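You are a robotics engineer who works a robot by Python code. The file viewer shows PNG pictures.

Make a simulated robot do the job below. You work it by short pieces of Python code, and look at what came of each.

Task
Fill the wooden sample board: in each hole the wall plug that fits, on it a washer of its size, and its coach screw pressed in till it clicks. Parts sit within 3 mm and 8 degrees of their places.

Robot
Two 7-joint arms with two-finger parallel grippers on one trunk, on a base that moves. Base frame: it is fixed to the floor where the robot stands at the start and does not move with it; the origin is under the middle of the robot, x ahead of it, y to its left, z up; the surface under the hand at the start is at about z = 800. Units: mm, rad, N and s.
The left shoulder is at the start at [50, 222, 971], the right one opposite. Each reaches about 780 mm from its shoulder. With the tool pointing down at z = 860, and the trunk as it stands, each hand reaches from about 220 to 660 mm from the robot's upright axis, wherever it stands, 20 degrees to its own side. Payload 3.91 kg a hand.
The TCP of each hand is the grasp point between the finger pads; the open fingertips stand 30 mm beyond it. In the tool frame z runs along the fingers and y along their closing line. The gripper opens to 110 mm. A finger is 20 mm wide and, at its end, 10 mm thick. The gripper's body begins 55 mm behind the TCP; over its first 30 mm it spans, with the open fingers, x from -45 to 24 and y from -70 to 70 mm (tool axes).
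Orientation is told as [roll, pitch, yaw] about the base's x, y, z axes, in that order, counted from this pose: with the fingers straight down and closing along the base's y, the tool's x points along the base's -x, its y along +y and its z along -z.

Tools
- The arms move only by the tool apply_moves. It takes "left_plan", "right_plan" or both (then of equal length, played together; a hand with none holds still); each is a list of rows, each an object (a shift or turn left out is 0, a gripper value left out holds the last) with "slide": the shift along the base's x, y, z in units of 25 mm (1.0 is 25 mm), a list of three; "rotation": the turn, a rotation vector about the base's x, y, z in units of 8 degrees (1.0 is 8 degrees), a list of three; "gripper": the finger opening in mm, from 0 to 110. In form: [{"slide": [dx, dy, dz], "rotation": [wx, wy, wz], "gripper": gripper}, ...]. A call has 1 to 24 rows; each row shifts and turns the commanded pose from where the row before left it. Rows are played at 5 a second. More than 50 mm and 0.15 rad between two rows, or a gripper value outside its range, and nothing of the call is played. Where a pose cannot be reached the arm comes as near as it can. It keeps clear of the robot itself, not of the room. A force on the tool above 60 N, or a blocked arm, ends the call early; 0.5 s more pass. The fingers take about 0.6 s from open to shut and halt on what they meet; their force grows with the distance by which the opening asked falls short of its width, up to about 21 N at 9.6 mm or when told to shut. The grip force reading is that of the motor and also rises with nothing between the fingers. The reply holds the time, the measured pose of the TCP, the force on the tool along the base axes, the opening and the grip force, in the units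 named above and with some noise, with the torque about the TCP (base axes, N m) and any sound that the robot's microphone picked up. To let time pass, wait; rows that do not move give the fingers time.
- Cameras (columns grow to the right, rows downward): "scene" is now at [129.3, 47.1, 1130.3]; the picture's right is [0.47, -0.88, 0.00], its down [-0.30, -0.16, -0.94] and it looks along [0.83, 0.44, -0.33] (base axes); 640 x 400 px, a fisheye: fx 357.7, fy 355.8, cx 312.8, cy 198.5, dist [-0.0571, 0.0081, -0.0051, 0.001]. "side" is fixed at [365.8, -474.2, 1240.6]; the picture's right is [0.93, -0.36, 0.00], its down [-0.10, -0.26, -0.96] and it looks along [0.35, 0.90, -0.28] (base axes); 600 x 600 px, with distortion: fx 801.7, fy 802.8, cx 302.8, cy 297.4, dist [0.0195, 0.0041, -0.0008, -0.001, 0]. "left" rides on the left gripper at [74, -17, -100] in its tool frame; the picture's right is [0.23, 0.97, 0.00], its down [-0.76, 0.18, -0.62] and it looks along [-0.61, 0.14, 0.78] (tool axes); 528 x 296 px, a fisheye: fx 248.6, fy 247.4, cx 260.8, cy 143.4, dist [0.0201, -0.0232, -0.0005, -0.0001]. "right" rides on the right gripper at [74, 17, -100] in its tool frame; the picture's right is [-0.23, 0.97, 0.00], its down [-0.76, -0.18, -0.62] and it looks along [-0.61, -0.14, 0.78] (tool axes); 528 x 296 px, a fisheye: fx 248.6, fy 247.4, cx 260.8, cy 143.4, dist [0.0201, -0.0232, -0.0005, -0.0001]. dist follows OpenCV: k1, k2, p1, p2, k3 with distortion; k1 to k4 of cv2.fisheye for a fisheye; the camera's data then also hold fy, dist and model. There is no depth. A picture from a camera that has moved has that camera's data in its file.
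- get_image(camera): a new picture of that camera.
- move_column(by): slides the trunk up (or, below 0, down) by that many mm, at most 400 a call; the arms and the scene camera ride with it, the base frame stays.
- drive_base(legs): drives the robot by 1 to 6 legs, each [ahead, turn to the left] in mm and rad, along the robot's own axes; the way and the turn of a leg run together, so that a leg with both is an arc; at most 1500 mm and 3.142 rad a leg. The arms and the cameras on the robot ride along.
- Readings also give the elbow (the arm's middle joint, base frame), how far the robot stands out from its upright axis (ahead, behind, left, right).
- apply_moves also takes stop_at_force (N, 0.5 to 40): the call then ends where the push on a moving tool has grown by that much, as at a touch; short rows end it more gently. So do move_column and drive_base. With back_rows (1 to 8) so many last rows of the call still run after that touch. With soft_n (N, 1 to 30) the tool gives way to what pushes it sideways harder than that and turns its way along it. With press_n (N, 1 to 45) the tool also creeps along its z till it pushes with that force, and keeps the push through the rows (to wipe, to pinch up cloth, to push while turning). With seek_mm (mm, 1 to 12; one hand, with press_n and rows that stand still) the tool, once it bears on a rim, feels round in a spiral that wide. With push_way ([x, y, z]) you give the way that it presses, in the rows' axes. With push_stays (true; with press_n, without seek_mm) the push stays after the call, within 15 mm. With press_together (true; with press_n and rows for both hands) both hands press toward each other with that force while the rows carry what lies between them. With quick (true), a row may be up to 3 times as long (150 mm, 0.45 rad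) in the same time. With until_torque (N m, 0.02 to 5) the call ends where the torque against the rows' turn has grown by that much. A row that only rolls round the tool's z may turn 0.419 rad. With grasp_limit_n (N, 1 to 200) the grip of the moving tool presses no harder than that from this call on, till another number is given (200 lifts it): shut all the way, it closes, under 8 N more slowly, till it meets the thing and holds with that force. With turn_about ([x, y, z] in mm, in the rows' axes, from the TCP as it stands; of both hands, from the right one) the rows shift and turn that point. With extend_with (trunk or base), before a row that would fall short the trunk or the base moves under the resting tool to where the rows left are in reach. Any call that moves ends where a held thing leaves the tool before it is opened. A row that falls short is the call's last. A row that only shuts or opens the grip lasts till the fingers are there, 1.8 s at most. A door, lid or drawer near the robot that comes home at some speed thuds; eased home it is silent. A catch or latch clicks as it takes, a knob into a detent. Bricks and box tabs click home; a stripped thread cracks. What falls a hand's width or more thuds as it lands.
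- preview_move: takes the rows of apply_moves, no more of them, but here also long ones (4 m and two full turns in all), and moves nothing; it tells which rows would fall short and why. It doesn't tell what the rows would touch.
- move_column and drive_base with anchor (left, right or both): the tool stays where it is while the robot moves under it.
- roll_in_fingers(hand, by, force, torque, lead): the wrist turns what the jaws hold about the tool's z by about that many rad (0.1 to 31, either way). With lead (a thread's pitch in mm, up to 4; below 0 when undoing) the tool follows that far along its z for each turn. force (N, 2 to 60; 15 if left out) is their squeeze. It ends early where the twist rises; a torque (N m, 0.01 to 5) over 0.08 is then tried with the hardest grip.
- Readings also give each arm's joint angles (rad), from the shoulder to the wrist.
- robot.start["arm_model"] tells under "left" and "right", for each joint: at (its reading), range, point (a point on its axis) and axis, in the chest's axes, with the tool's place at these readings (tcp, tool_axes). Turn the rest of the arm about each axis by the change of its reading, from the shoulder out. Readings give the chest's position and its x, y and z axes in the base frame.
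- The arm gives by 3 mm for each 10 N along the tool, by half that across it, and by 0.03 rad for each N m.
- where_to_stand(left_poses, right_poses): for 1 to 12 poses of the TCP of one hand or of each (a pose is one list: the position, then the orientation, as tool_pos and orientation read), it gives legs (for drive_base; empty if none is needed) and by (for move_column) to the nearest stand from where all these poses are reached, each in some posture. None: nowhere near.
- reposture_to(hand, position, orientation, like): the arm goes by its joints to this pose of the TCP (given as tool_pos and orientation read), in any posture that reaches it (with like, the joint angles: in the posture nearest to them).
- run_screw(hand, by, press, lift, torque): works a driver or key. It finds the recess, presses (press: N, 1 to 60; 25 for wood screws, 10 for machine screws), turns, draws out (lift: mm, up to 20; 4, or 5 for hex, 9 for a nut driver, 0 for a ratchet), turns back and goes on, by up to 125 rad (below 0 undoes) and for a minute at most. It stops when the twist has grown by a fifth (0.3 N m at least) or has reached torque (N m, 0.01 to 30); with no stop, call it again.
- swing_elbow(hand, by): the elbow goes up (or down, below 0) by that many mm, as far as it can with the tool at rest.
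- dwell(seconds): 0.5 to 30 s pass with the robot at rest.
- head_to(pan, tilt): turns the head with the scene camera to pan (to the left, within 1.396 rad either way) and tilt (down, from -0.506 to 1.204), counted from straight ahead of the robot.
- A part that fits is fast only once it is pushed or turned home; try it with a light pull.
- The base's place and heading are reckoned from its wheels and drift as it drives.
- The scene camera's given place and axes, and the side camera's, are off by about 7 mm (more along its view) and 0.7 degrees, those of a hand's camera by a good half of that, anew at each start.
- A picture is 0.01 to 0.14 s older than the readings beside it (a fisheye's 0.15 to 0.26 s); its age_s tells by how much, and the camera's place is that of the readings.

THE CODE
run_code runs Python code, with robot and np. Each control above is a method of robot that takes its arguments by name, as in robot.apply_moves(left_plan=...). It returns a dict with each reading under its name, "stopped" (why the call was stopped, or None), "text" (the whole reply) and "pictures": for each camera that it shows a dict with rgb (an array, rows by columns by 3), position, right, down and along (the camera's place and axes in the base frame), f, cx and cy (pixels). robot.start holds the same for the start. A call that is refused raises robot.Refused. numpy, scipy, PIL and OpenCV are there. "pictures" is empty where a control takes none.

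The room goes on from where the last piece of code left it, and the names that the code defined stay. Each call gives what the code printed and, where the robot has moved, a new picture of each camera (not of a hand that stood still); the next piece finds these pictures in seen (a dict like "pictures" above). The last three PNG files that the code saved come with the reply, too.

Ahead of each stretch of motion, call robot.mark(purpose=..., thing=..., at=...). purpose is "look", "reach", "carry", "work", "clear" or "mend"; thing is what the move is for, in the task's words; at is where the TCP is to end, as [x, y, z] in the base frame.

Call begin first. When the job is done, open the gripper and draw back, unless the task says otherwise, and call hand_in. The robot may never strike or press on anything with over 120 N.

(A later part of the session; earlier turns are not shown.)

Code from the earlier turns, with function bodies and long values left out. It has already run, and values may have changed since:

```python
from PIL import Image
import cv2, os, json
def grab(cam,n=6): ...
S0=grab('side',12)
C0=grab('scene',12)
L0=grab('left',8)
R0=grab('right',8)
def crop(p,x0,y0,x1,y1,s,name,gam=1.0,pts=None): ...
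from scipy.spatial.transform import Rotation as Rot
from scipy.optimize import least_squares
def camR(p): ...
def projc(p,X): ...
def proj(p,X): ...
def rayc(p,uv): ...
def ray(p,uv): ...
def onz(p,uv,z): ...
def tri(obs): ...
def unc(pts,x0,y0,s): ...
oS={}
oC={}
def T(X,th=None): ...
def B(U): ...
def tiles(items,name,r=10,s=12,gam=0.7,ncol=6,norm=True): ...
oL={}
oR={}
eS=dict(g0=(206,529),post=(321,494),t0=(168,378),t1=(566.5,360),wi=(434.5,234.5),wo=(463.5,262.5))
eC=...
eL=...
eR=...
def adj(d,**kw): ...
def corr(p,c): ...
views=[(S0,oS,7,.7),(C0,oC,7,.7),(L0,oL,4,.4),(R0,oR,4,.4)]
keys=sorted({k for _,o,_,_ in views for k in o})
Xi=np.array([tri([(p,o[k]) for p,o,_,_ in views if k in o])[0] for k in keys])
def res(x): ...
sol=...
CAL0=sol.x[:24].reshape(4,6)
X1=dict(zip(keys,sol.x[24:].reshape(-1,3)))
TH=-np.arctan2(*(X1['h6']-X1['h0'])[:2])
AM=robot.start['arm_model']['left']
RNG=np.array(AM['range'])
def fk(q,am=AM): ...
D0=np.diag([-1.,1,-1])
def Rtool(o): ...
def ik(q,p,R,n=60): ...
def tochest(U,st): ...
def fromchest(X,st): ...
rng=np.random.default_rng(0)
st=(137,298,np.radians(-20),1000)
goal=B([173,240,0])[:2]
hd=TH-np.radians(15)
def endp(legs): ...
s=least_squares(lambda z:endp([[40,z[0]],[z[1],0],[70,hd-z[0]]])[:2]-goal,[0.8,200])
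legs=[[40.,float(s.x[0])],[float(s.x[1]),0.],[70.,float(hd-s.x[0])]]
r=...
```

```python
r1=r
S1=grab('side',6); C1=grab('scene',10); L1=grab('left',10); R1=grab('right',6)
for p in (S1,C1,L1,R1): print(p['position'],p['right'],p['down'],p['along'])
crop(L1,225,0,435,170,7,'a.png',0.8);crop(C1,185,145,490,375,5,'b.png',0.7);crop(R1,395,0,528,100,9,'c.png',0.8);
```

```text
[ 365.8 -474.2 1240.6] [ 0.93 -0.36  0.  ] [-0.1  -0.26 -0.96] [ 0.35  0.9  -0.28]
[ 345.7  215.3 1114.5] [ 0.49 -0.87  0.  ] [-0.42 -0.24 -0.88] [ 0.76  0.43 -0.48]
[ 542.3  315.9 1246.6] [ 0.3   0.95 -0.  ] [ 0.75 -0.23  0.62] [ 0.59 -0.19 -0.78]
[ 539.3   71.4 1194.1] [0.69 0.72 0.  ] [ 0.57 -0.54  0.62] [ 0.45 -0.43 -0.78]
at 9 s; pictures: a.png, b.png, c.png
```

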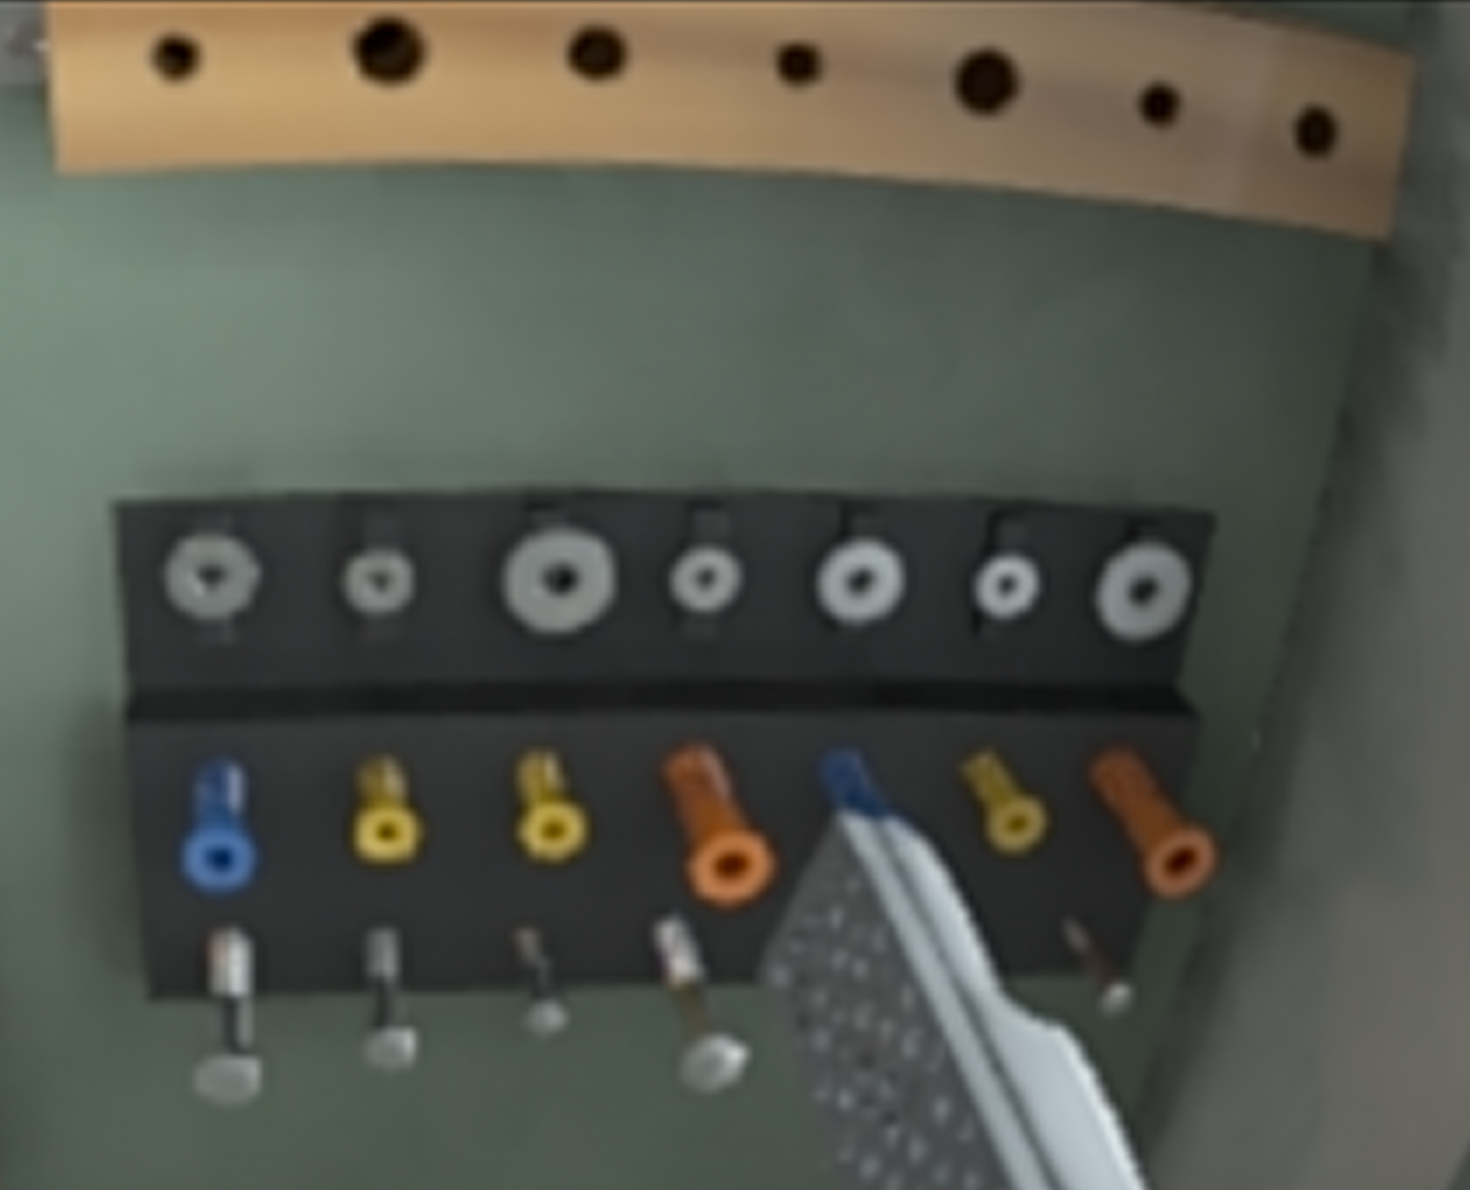

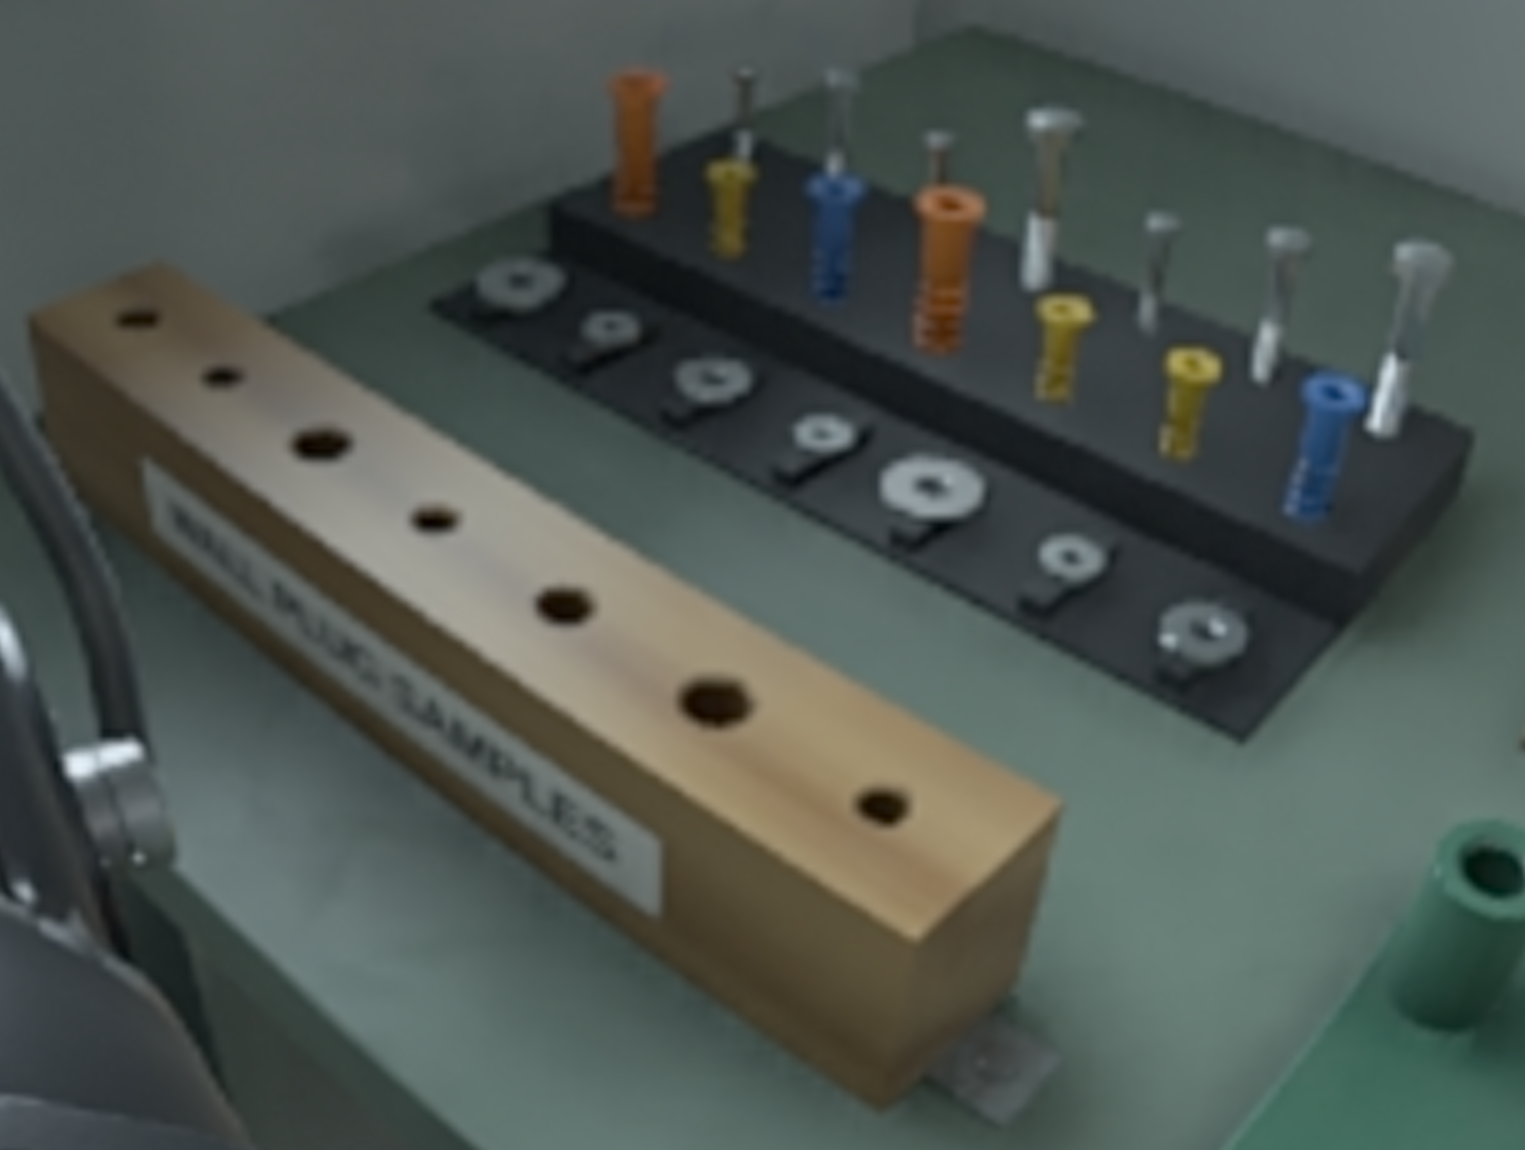

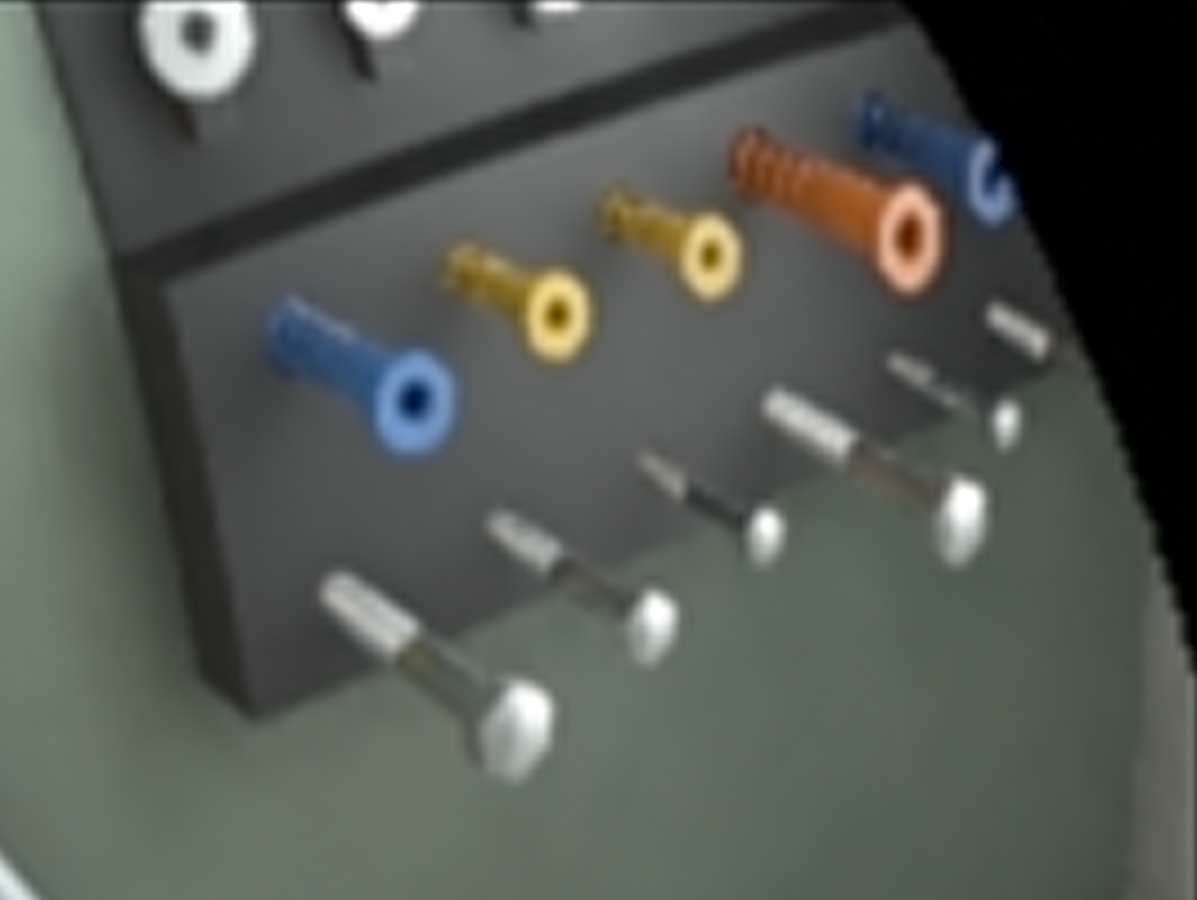

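```python
def named(pre,pts,x0,y0,s):
    return {(pre+str(i) if isinstance(pre,str) else pre[i]):unc(q,x0,y0,s) for i,q in enumerate(pts) if q is not None}
a=(225,0,7)
oL1={**named('h',[(176,56),(388,50),(597,53),(799,63),(986,81),(1159,104),(1315,131)],*a),
 **named('w',[(212,576),(379,580),(559,580),(706,579),(861,580),(1007,585),(1142,591)],*a),
 **named('p',[(219,859),(386,832),(552,830),(731,864),None,(1016,823),(1180,861)],*a),
 **named('s',[(227,1080),(389,1048),(546,1018),(715,1064),None,None,(1116,998)],*a),
 **named(['bn1','bf1','bf0','m0','rn0','rn1','rf0'],[(56,177),(1388,241),(1415,62),(110,502),(127,722),(149,1000),(1199,714)],*a)}
a=(185,145,5)
oC1={**named('h',[(883,806),(716,702),(565,606),(435,519),(322,443),(222,376),(138,318)],*a),
 **named('w',[(1204,631),(1071,557),(932,484),(824,432),(714,377),(610,326),(519,280)],*a),
 **named('p',[(1334,390),(1193,364),(1065,309),(951,204),(836,186),(731,172),(638,80)],*a),
 **named('s',[(1423,255),(1288,238),(1162,220),(1054,119),(938,138),(840,76),(745,74)],*a),
 **named(['bn0','bn1','bf0','bf1','bb0','m0','rn0','rn1','rf0','t1'],[(917,943),(1063,799),(28,316),(165,258),(881,1115),(1243,741),(1357,576),(1475,434),(548,202),(972,25)],*a)}
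a=(395,0,9)
oR1={**named('w',[(198,34)],*a),**named('p',[(414,401),(558,315),(711,255),(910,239)],*a),**named('s',[(518,730),(653,628),(765,535),(962,521),(1006,423)],*a),**named(['rn0','rn1'],[(163,287),(252,723)],*a)}
VIEWS=[('side',S0,oS,1),('scene',C0,oC,1),('left',L0,oL,1),('right',R0,oR,1),('scene',C1,oC1,0),('left',L1,oL1,0),('right',R1,oR1,0)]
CN=['side','scene','left','right'];PRI=[(7,.7),(7,.7),(4,.4),(4,.4)]
def shiftcam(p,o):
    q=dict(p);Rz=Rot.from_rotvec([0,0,o[2]]).as_matrix();c=np.array([225,187,0])
    q['position']=Rz@(p['position']-c)+c+[o[0],o[1],0]
    for k in ['right','down','along']:q[k]=Rz@p[k]
    return q
def BA(VIEWS,Xinit):
    keys=sorted({k for v in VIEWS for k in v[2]});ki={k:i for i,k in enumerate(keys)};nv=len(VIEWS);n0=27+6*nv
    def cam(x,j):
        cn,p,o,pre=VIEWS[j];i=CN.index(cn)
        q=corr(p,x[6*i:6*i+6]+x[27+6*j:33+6*j]);return shiftcam(q,x[24:27]) if pre else q
    def res(x):
        X=x[n0:].reshape(-1,3);r=[]
        for j,(cn,p,o,pre) in enumerate(VIEWS):
            sg=np.array([0.2 if (k[0] in 'hpw' and k[1].isdigit()) else 0.5 for k in o])[:,None]
            r.append(((proj(cam(x,j),X[[ki[k] for k in o]])-np.array(list(o.values())))/sg).ravel())
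            d=x[27+6*j:33+6*j];r.append(d[:3]/0.5);r.append(d[3:]/0.002)
        for i,(sp,sr) in enumerate(PRI):
            c=x[6*i:6*i+6];r.append(c[:3]/(sp*.7));r.append(c[3:]/np.radians(sr*.7))
        r.append(x[24:27]/[8,8,0.02])
        zs=X[[ki['h%d'%i] for i in range(7)],2];r.append((zs-zs.mean())/0.2)
        zs=X[[ki[k] for k in ['t0','t1','bb0','bb1']],2];r.append((zs-zs.mean())/0.5)
        return np.concatenate(r)
    xs=np.r_[np.tile([1,1,1,.002,.002,.002],4),1,1,.002,np.tile([1,1,1,.002,.002,.002],nv),np.ones(3*len(keys))]
    sol=least_squares(res,np.r_[np.zeros(n0),np.array([Xinit[k] for k in keys]).ravel()],loss='soft_l1',x_scale=xs,max_nfev=40)
    x=sol.x;print('rms',np.sqrt(np.mean(sol.fun**2)));sc=[1,1,1,57.3,57.3,57.3]
    print(x[:24].reshape(4,6)*sc,x[24:27]*[1,1,57.3]);print(x[27:n0].reshape(-1,6)*sc)
    return dict(zip(keys,x[n0:].reshape(-1,3))),dict(zip(CN,x[:24].reshape(4,6))),[cam(x,j) for j in range(nv)]
X2,CAL,CAMS=BA(VIEWS,X1)
TH=-np.arctan2(*(X2['h6']-X2['h0'])[:2]); print(TH)
for k in X2: print(k,T(X2[k]))
```

```text
rms 0.5689520058729332
[[-1.79  0.56  1.02  0.03  0.23  0.13]
 [ 3.45  5.83 -8.31  0.3   0.55 -0.56]
 [-0.33 -0.21 -5.74 -0.16  0.19 -0.26]
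 [ 1.21  1.55  2.8  -0.1  -0.    0.24]] [-2.99  1.94 -0.07]
[[-0.02  0.01  0.01  0.    0.01  0.01]
 [-0.01  0.27  0.    0.02 -0.02 -0.01]
 [ 0.    0.04 -0.06  0.01 -0.03 -0.01]
 [ 0.04  0.07  0.02 -0.02  0.04  0.03]
 [ 0.04 -0.21 -0.05 -0.    0.04 -0.01]
 [-0.01 -0.05 -0.02 -0.03  0.06 -0.03]
 [-0.   -0.03  0.04  0.01 -0.05 -0.  ]]
-0.26020865569214147
bb0 [465.48 397.87 796.91]
bb1 [514.78 398.81 797.04]
bf0 [465.88 728.84 855.63]
bf1 [515.62 728.   856.79]
bn0 [464.78 397.27 856.92]
bn1 [515.32 398.27 857.01]
g0 [455.69 331.42 808.23]
g1 [458.89   2.36 803.74]
h0 [489.76 425.46 856.79]
h1 [489.81 471.22 856.82]
h2 [489.75 517.34 856.82]
h3 [489.89 563.45 856.89]
h4 [489.95 609.13 856.89]
h5 [489.82 655.2  856.84]
h6 [489.76 700.92 856.77]
l0 [459.33 287.9  809.15]
l1 [460.19  46.56 807.7 ]
l2 [511.9   46.15 807.03]
l3 [510.76 289.35 808.2 ]
m0 [620.34 398.1  800.  ]
m1 [251.12 799.94 995.21]
m2 [207.03 804.14 992.8 ]
p0 [700.17 425.08 861.06]
p1 [699.98 470.96 850.93]
p2 [700.   517.01 850.99]
p3 [700.38 563.34 870.67]
p4 [699.95 608.81 860.98]
p5 [700.08 655.02 850.89]
p6 [700.31 701.2  870.8 ]
post [566.14 313.79 848.56]
post1 [567.54  21.69 847.65]
rf0 [680.16 726.79 820.17]
rn0 [680.19 398.04 820.31]
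rn1 [779.85 398.09 820.46]
s0 [759.93 425.46 882.63]
s1 [759.91 471.65 871.34]
s2 [759.97 517.73 860.02]
s3 [760.08 563.86 882.31]
s4 [760.25 610.44 859.12]
s5 [760.31 655.6  869.69]
s6 [760.12 701.47 858.6 ]
t0 [401.15 765.11 796.77]
t1 [1019.    766.45  796.65]
w0 [638.95 424.95 811.79]
w1 [641.88 471.25 811.9 ]
w2 [642.3  521.38 811.99]
w3 [641.98 562.97 811.97]
w4 [641.85 609.03 811.86]
w5 [642.02 655.45 811.55]
w6 [642.23 701.03 811.35]
wi [804.42 790.69 997.09]
wo [846.95 774.45 954.95]
at 9 s; pictures: none, as the robot has not moved
```

```python
from scipy.ndimage import map_coordinates, gaussian_filter1d
def samp(p,uv):
    im=p['rgbf'] if 'rgbf' in p else p['rgb'].astype(np.float32)
    sh=uv.shape[:-1];m=uv.reshape(sh[0],-1,2).astype(np.float32)
    return cv2.remap(im,m[...,0],m[...,1],cv2.INTER_CUBIC,borderMode=cv2.BORDER_REPLICATE).reshape(sh+(3,))
def fitcirc(p,X,r,w=2.0,ang=None,fixr=False,it=3,sign=0):
    X=np.array(X,float);an=np.linspace(0,2*np.pi,48,endpoint=False) if ang is None else np.asarray(ang)+TH
    d=np.c_[np.cos(an),np.sin(an),0*an]
    for _ in range(it):
        c=proj(p,X+r*d);tg=proj(p,X+r*d+0.01*np.c_[-d[:,1],d[:,0],0*an])-c;tg/=np.linalg.norm(tg,axis=1)[:,None]
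        n=np.c_[tg[:,1],-tg[:,0]];k=np.sum((proj(p,X+(r+0.1)*d)-c)*n,1)/0.1;n*=np.sign(k)[:,None];k=np.abs(k)
        s=np.linspace(-w,w,41);v=samp(p,c[:,None]+n[:,None]*s[None,:,None])
        g=gaussian_filter1d(v,0.35/(s[1]-s[0]),axis=1,order=1,mode='nearest')
        g=np.linalg.norm(g,axis=2) if sign==0 else np.clip(sign*g.sum(2),0,None)
        gm=g.max(1);ww=np.clip(g-0.6*gm[:,None],0,None)*(np.abs(s[None]-s[g.argmax(1)][:,None])<1.2)+1e-9;off=(ww*s).sum(1)/ww.sum(1)
        A=np.c_[k*d[:,0],k*d[:,1],k*(0 if fixr else 1)]
        z=least_squares(lambda z:np.r_[(A@z-off),1e-3*z],np.zeros(3),loss='cauchy',f_scale=0.3)
        X[:2]+=z.x[:2];r+=z.x[2]
    return X,r,np.median(np.abs(z.fun[:-3]))
HS='SLMSLSM';PS='MSSLMSL';WS='MSLSMSL';SS='LMSLSMS'
for pre,sz,rr in [('h',HS,dict(S=5.5,M=6.5,L=8)),('p',PS,dict(S=8,M=9,L=10)),('w',WS,dict(S=9,M=12,L=15))]:
    for i in range(7):
        o=[]
        for j in (0,4,5):
            X,rad,e=fitcirc(CAMS[j],X2[pre+str(i)],rr[sz[i]]);o.append('%s d=%.1f e=%.2f'%(T(X)[:2],2*rad,e))
        print(pre,i,sz[i],' | '.join(o))
```

```text
h 0 S [489.69 425.4 ] d=12.3 e=0.07 | [489.37 425.33] d=10.5 e=0.09 | [490.13 425.29] d=10.0 e=0.07
h 1 L [489.63 471.22] d=17.3 e=0.08 | [489.61 471.18] d=16.0 e=0.13 | [490.02 471.58] d=15.4 e=0.06
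h 2 M [489.74 517.04] d=14.8 e=0.07 | [489.64 517.59] d=13.5 e=0.15 | [489.96 517.3 ] d=12.8 e=0.07
h 3 S [489.85 563.13] d=12.1 e=0.10 | [489.71 563.25] d=11.0 e=0.16 | [489.9  563.35] d=10.3 e=0.08
h 4 L [490.14 608.3 ] d=16.2 e=0.14 | [489.62 608.8 ] d=15.5 e=0.12 | [490.11 609.21] d=16.0 e=0.06
h 5 S [489.29 654.15] d=11.9 e=0.16 | [489.43 654.8 ] d=10.9 e=0.10 | [490.02 655.15] d=10.6 e=0.05
h 6 M [489.06 700.2 ] d=12.6 e=0.16 | [488.98 699.97] d=11.9 e=0.21 | [490.13 701.14] d=13.0 e=0.05
p 0 M [700.   424.92] d=18.2 e=0.07 | [699.44 424.94] d=18.6 e=0.17 | [700.24 425.02] d=19.2 e=0.09
p 1 S [700.01 471.12] d=16.0 e=0.05 | [699.93 470.78] d=17.0 e=0.24 | [700.23 470.89] d=16.8 e=0.09
p 2 S [699.94 517.1 ] d=16.1 e=0.09 | [700.18 517.39] d=16.6 e=0.14 | [700.29 517.  ] d=17.3 e=0.08
p 3 L [700.36 563.79] d=21.0 e=0.09 | [700.03 563.28] d=22.0 e=0.22 | [700.37 563.37] d=22.0 e=0.10
p 4 M [700.03 608.97] d=18.4 e=0.16 | [698.74 608.48] d=18.2 e=0.19 | [699.12 609.57] d=16.1 e=0.40
p 5 S [700.02 654.95] d=15.6 e=0.18 | [699.68 654.89] d=16.3 e=0.21 | [700.09 655.2 ] d=17.6 e=0.11
p 6 L [700.15 700.7 ] d=20.1 e=0.38 | [696.88 698.64] d=20.9 e=0.26 | [700.37 701.54] d=22.1 e=0.15
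w 0 M [638.93 425.1 ] d=24.0 e=0.08 | [638.57 424.68] d=24.6 e=0.18 | [639.1  424.99] d=25.0 e=0.10
w 1 S [642.01 470.99] d=18.2 e=0.06 | [641.92 471.14] d=18.5 e=0.09 | [642.08 471.11] d=18.5 e=0.09
w 2 L [642.25 521.08] d=29.9 e=0.06 | [642.02 521.32] d=30.5 e=0.11 | [642.66 521.25] d=30.7 e=0.10
w 3 S [641.86 562.68] d=17.8 e=0.08 | [641.62 562.67] d=18.1 e=0.10 | [642.12 562.9 ] d=18.8 e=0.06
w 4 M [641.89 608.84] d=24.0 e=0.10 | [641.39 608.55] d=24.3 e=0.17 | [642.15 609.16] d=24.6 e=0.06
w 5 S [641.87 654.89] d=18.1 e=0.15 | [641.53 654.78] d=19.2 e=0.25 | [642.44 655.33] d=18.8 e=0.05
w 6 L [642.08 701.57] d=30.1 e=0.14 | [641.8  700.83] d=31.1 e=0.26 | [642.36 701.65] d=30.8 e=0.09
at 9 s; pictures: none, as the robot has not moved
```

```python
ST={'r':r1};LOG=[]
def pos(): return np.array(ST['r']['left_tool_pos'],float)
def ori(): return np.array(ST['r']['left_orientation'],float)
def upos(): return T(pos())
YAW=TH+np.pi
def show(r,tag=''):
    ST['r']=r;LOG.append((tag,{k:v for k,v in r.items() if k!='pictures'}))
    o=Rot.from_matrix(Rtool(r['left_orientation'])@Rtool([0,0,YAW]).T).as_rotvec()
    known={'stopped','text','time','pictures','trunk travel left (down, up)','robot x, y, heading','stands out','chest position','chest axes','head pan, tilt'}
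    ex={k:v for k,v in r.items() if k not in known and not k.startswith('right_') and k not in robot.start}
    print(tag,'t',r['time'],'U',upos(),'rot mrad',(T(o)*1000).round(),'F',T(r['left_force']).round(1),'w',r['left_grip_width'],'gf',r['left_grip_force'],'elb',T(r['left_elbow']).round(),'q',np.array(r['left_joint angles']),'cz',r['chest position'][2],'STOP:%s'%r['stopped'] if r['stopped'] else '',ex or '')
    return r
def mark(purpose,thing,U): robot.mark(purpose=purpose,thing=thing,at=[round(float(x),1) for x in B(U)])
def densify(W,rad):
    W=[np.array(w,float) for w in W];pts=[W[0]]
    rads=rad if hasattr(rad,'__len__') else [rad]*(len(W)-2)
    for i in range(1,len(W)-1):
        a,b,c=W[i-1],W[i],W[i+1];la,lc=np.linalg.norm(a-b),np.linalg.norm(c-b)
        ra,rc=rads[i-1] if hasattr(rads[i-1],'__len__') else (rads[i-1],)*2
        ra=min(ra,la*(1 if i==1 else .5));rc=min(rc,lc*(1 if i==len(W)-2 else .5))
        p0=b+(a-b)/max(la,1e-9)*ra;p2=b+(c-b)/max(lc,1e-9)*rc
        for t in np.linspace(0,1,30): pts.append((1-t)**2*p0+2*t*(1-t)*b+t*t*p2)
    pts.append(W[-1]);return np.array(pts)
def sample(W,rad=20,step=32,n=None):
    P=densify(W,rad);s=np.r_[0,np.cumsum(np.linalg.norm(np.diff(P,axis=0),axis=1))];L=s[-1]
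    if n is None: n=int(min(24,max(1,np.ceil(max(L*1.5/step,0.62*np.sqrt(L))))))
    t=np.linspace(0,1,n+1);ss=L*(3*t**2-2*t**3)
    return np.stack([np.interp(ss,s,P[:,k]) for k in range(3)],1)
def rows_of(P,rot=None,grip=None):
    d=B(np.diff(P,axis=0));n=len(d);rows=[]
    for i in range(n):
        row={'slide':[float(x) for x in d[i]/25]}
        if rot is not None: row['rotation']=[float(x) for x in np.asarray(rot)/n/np.radians(8)]
        if isinstance(grip,dict):
            if i in grip: row['gripper']=float(grip[i])
        elif grip is not None: row['gripper']=float(grip)
        rows.append(row)
    return rows
def roterr(): return Rot.from_matrix(Rtool([0,0,YAW])@Rtool(ori()).T).as_rotvec()
def play(rows,tag='',**kw): return show(robot.apply_moves(left_plan=rows,**kw),tag)
U={k:T(v) for k,v in X2.items()}
tg=U['p1']+[0,0,30+35]
P=sample([upos(),tg+[0,0,90],tg],rad=[(200,90)],n=24)
rows=rows_of(P,rot=[0,0,YAW-ori()[2]],grip={6:34})
pv=robot.preview_move(left_plan=rows);print(pv['text'])
if pv['text'].startswith('every row'):
    mark('reach','small wall plug',tg);play(rows,'hover p1')
```

```text
every row is in reach
hover p1 t 14.0 U [700.56 470.79 915.9 ] rot mrad [ 0.  3. -0.] F [-0.3 -0.2  1.1] w 34.1 gf 0.0 elb [ 447.  600. 1156.] q [-0.49  2.37  0.36  1.56 -0.86  1.36  0.53] cz 972.0  {"left joints allow a turn about the tool's z of": [3.665, -2.618]}
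at 14 s; pictures: scene, left, side
```

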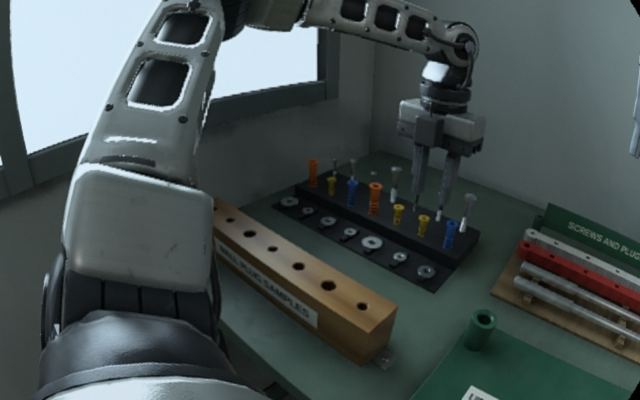

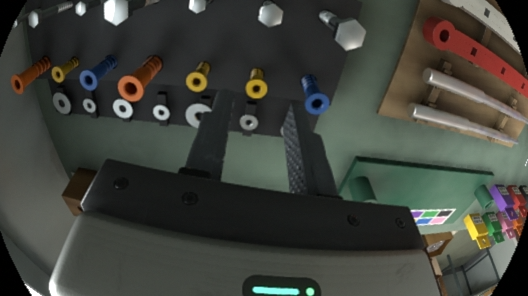

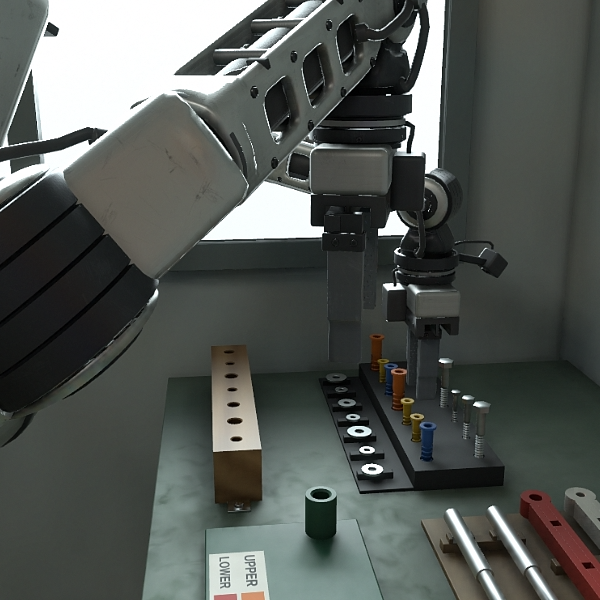

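```python
r2=ST['r']
S2=grab('side',5); C2=grab('scene',6); L2=grab('left',6)
SIDE={k:CAMS[0][k] for k in ['position','right','down','along']}
def cal(cn,p):
    if cn=='side': return {**p,**SIDE}
    return corr(p,CAL[cn])
def fingerpts(r,zt=30):
    w=r['left_grip_width']/2
    P=np.array([[x,s*y,zt] for s in(-1,1) for y in (w,w+10) for x in(-10,10)])
    return np.array(r['left_tool_pos'])+P@Rtool(r['left_orientation']).T
allp=np.array([X2[a+str(i)] for a in 'pws' for i in range(7)])
pp=np.r_[allp,fingerpts(r2)]
crop(L2,0,0,380,190,4,'a.png',0.6,proj(cal('left',L2),pp))
crop(S2,380,300,500,470,7,'b.png',0.6,proj(cal('side',S2),pp))
crop(C2,385,130,490,260,8,'c.png',0.6,proj(cal('scene',C2),pp));
```

```text
at 14 s; pictures: a.png, b.png, c.png
```

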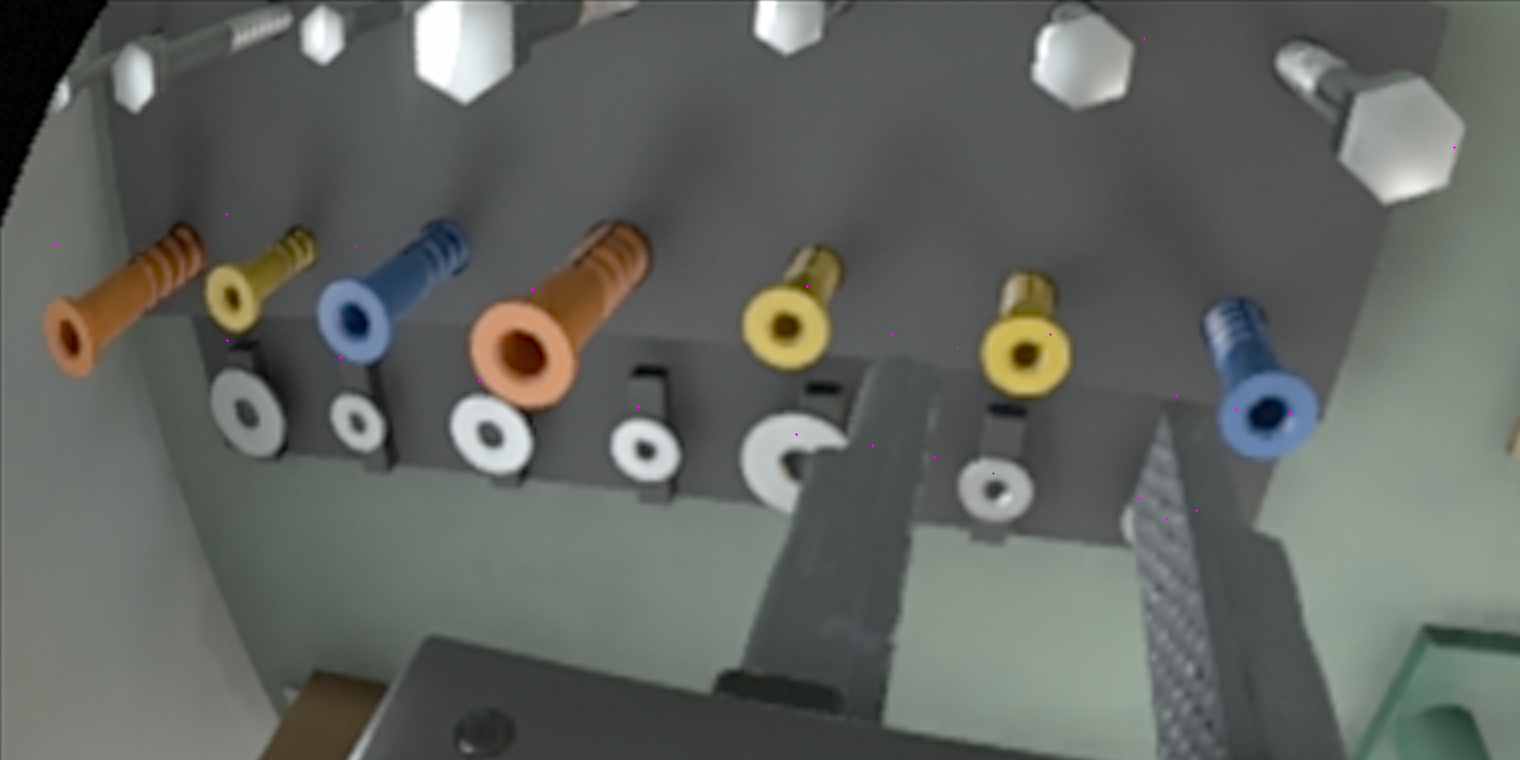

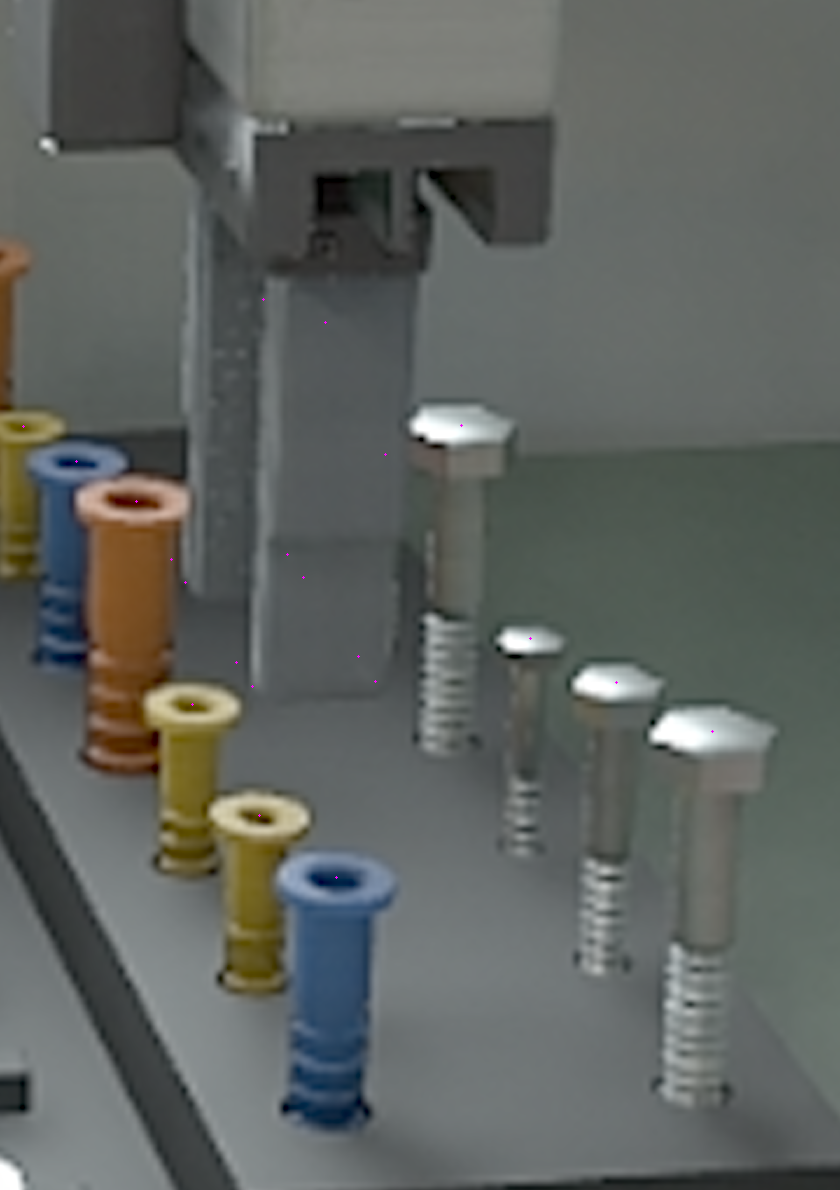

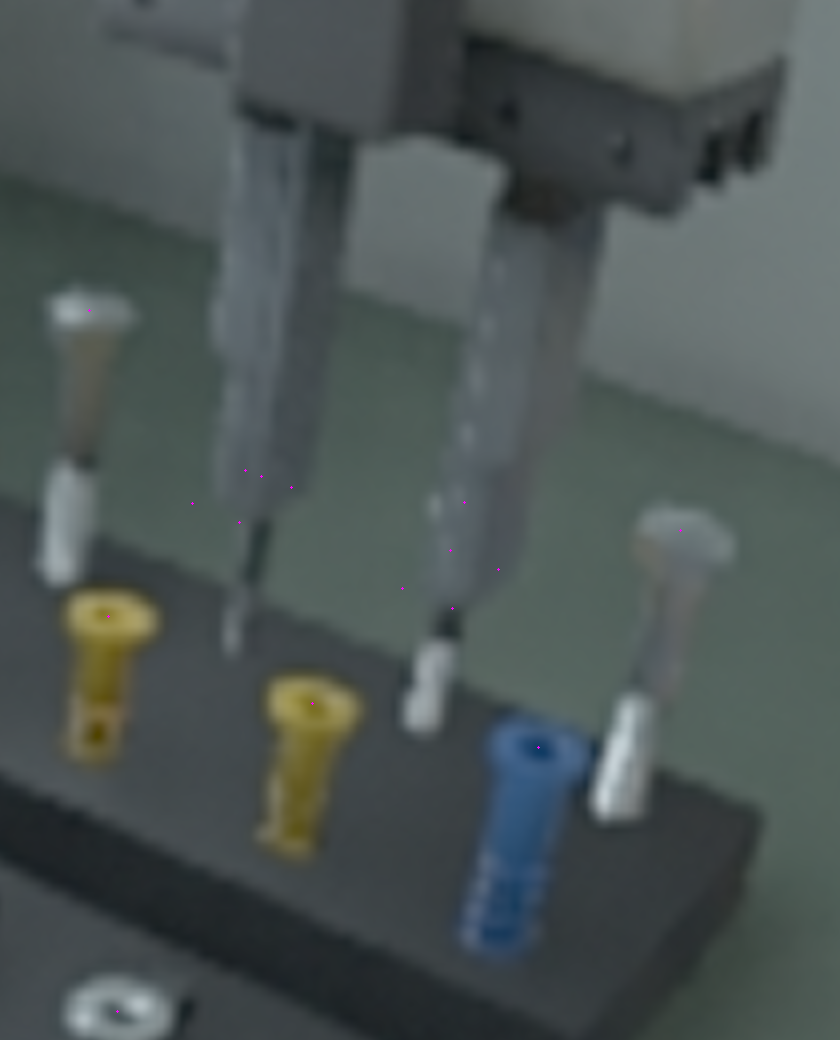

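```python
a=(0,0,4)
oL2={**named('p',[(1268,414),(1026,355),(786,326),(523,353),(354,321),(231,297),(70,336)],*a),
 **named('w',[None,(996,489),None,(645,450),(491,434),(358,423),(248,413)],*a),
 **named('s',[(1402,138),(1083,61),(789,19),(464,42),(322,35),(134,78)],*a),**named(['rn0','rn1'],[(1321,420),(1448,8)],*a)}
VIEWS.append(('left',L2,oL2,0))
def toolpt(r,p): return np.array(r['left_tool_pos'])+Rtool(r['left_orientation'])@np.array(p,float)
TOOLOBS=[(7,toolpt(r2,[10,17,30]),unc((940,364),0,0,4)),(7,toolpt(r2,[10,-17,30]),unc((1164,408),0,0,4))]
print(proj(cal('left',L2),TOOLOBS[0][1]),TOOLOBS[0][2])
crop(L2,195,75,335,150,10,'a.png',0.6)
Image.fromarray(np.hstack([crop(L0,135,70,195,140,12,None,0.7),crop(L1,325,105,385,175,12,None,0.7)])).save('b.png')
X3,CAL,CAMS=BA(VIEWS,X2)
for k in ['h0','h6','p0','p1','p6','w1','s0','t0']: print(k,T(X3[k]))
SIDE={k:CAMS[0][k] for k in ['position','right','down','along']}
pp=np.r_[np.array([X3[a+str(i)] for a in 'pws' for i in range(7)]),fingerpts(r2)]
crop(L2,195,75,335,150,10,'a.png',0.6,proj(CAMS[7],pp))
q=proj(CAMS[5],fingerpts(r1))
Image.fromarray(np.hstack([crop(L0,135,70,195,140,12,None,0.7,q),crop(L1,325,105,385,175,12,None,0.7,q)])).save('b.png')
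Image.fromarray(np.hstack([crop(S2,395,360,450,420,12,None,0.6,proj(CAMS[0],pp)),crop(C2,400,165,460,225,12,None,0.6,proj(CAMS[4],pp))])).save('c.png')
```

```text
[293.46  98.24] [234.62  90.62]
rms 1.7155709037507927
[[-0.57 -1.36  1.79 -0.01 -0.07  0.05]
 [ 0.43  5.35 -9.78  0.26  0.32 -0.76]
 [ 4.44 -1.94 -8.84 -0.19  0.1  -0.43]
 [ 3.26  0.47  0.08 -0.09  0.11 -0.02]] [-2.5   0.6   0.08]
[[-0.01 -0.01  0.02 -0.   -0.    0.  ]
 [ 0.06  0.25 -0.18  0.03  0.03  0.03]
 [ 0.07  0.06  0.11  0.01  0.04 -0.05]
 [ 0.07  0.07  0.01 -0.02  0.03  0.06]
 [-0.05 -0.2   0.13 -0.02 -0.01 -0.06]
 [-0.11 -0.1  -0.09 -0.01  0.15 -0.31]
 [-0.   -0.06 -0.01  0.   -0.01 -0.07]
 [ 0.12 -0.01 -0.1  -0.03 -2.39  3.63]]
h0 [486.95 428.55 856.67]
h6 [484.77 704.26 856.66]
p0 [697.98 429.6  861.07]
p1 [697.38 475.57 850.95]
p6 [695.71 705.79 870.65]
w1 [639.22 475.18 811.75]
s0 [758.19 430.11 882.79]
t0 [395.41 767.56 796.62]
at 14 s; pictures: a.png, b.png, c.png
```

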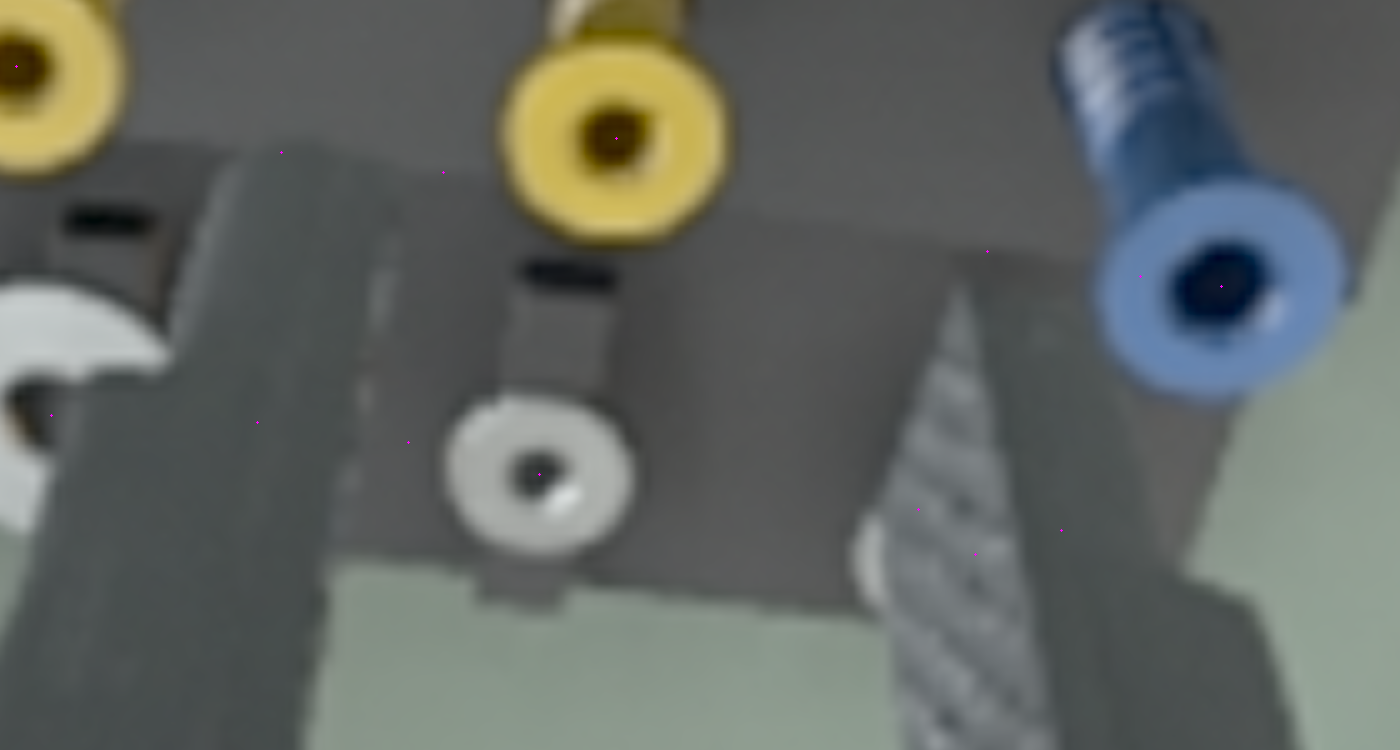

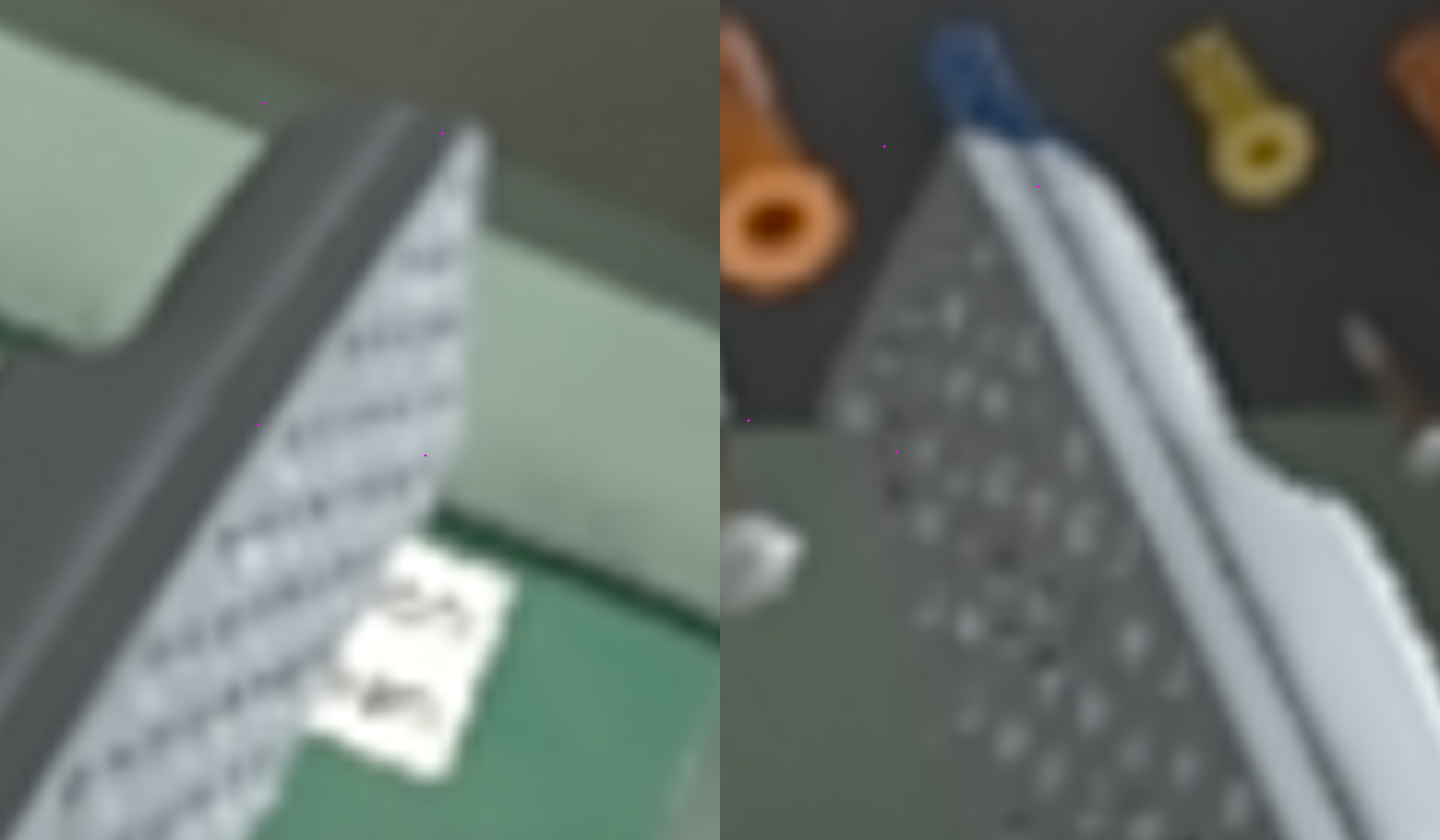

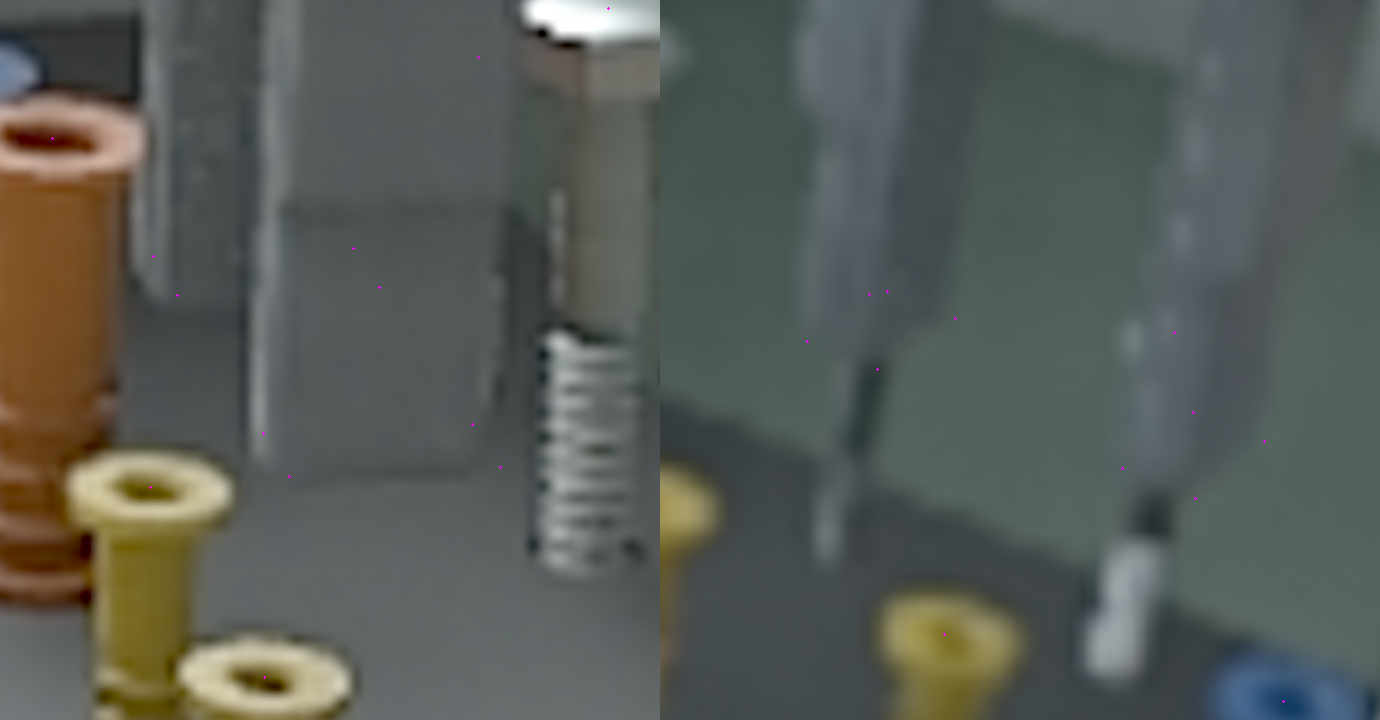

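```python
print([q['age_s'] for q in L2['all']],[q['right'] for q in L2['all']])
r2=show(robot.dwell(seconds=0.5))
S2=grab('side',4); C2=grab('scene',4); L2=grab('left',6)
print([q['age_s'] for q in L2['all']],[q['right'] for q in L2['all']])
crop(L2,0,0,380,190,4,'a.png',0.6,list(oL2.values()));
```

```text
[0.237, 0.237, 0.237, 0.237, 0.237, 0.237] [array([-0.03, -1.  , -0.  ]), array([-0.03, -1.  , -0.  ]), array([-0.03, -1.  , -0.  ]), array([-0.03, -1.  , -0.  ]), array([-0.03, -1.  , -0.  ]), array([-0.03, -1.  , -0.  ])]
 t 14.5 U [700.73 470.94 916.3 ] rot mrad [ 0.  3. -2.] F [-0.4  0.2 -0.2] w 34.1 gf 0.0 elb [ 447.  600. 1156.] q [-0.49  2.37  0.36  1.56 -0.86  1.36  0.53] cz 972.0  {'left_mean force': [-0.07, 0.13, 0.24]}
[0.245, 0.245, 0.245, 0.245, 0.245, 0.245] [array([-0.03, -1.  , -0.  ]), array([-0.03, -1.  , -0.  ]), array([-0.03, -1.  , -0.  ]), array([-0.03, -1.  , -0.  ]), array([-0.03, -1.  , -0.  ]), array([-0.03, -1.  , -0.  ])]
at 14 s; pictures: scene, side, a.png
```

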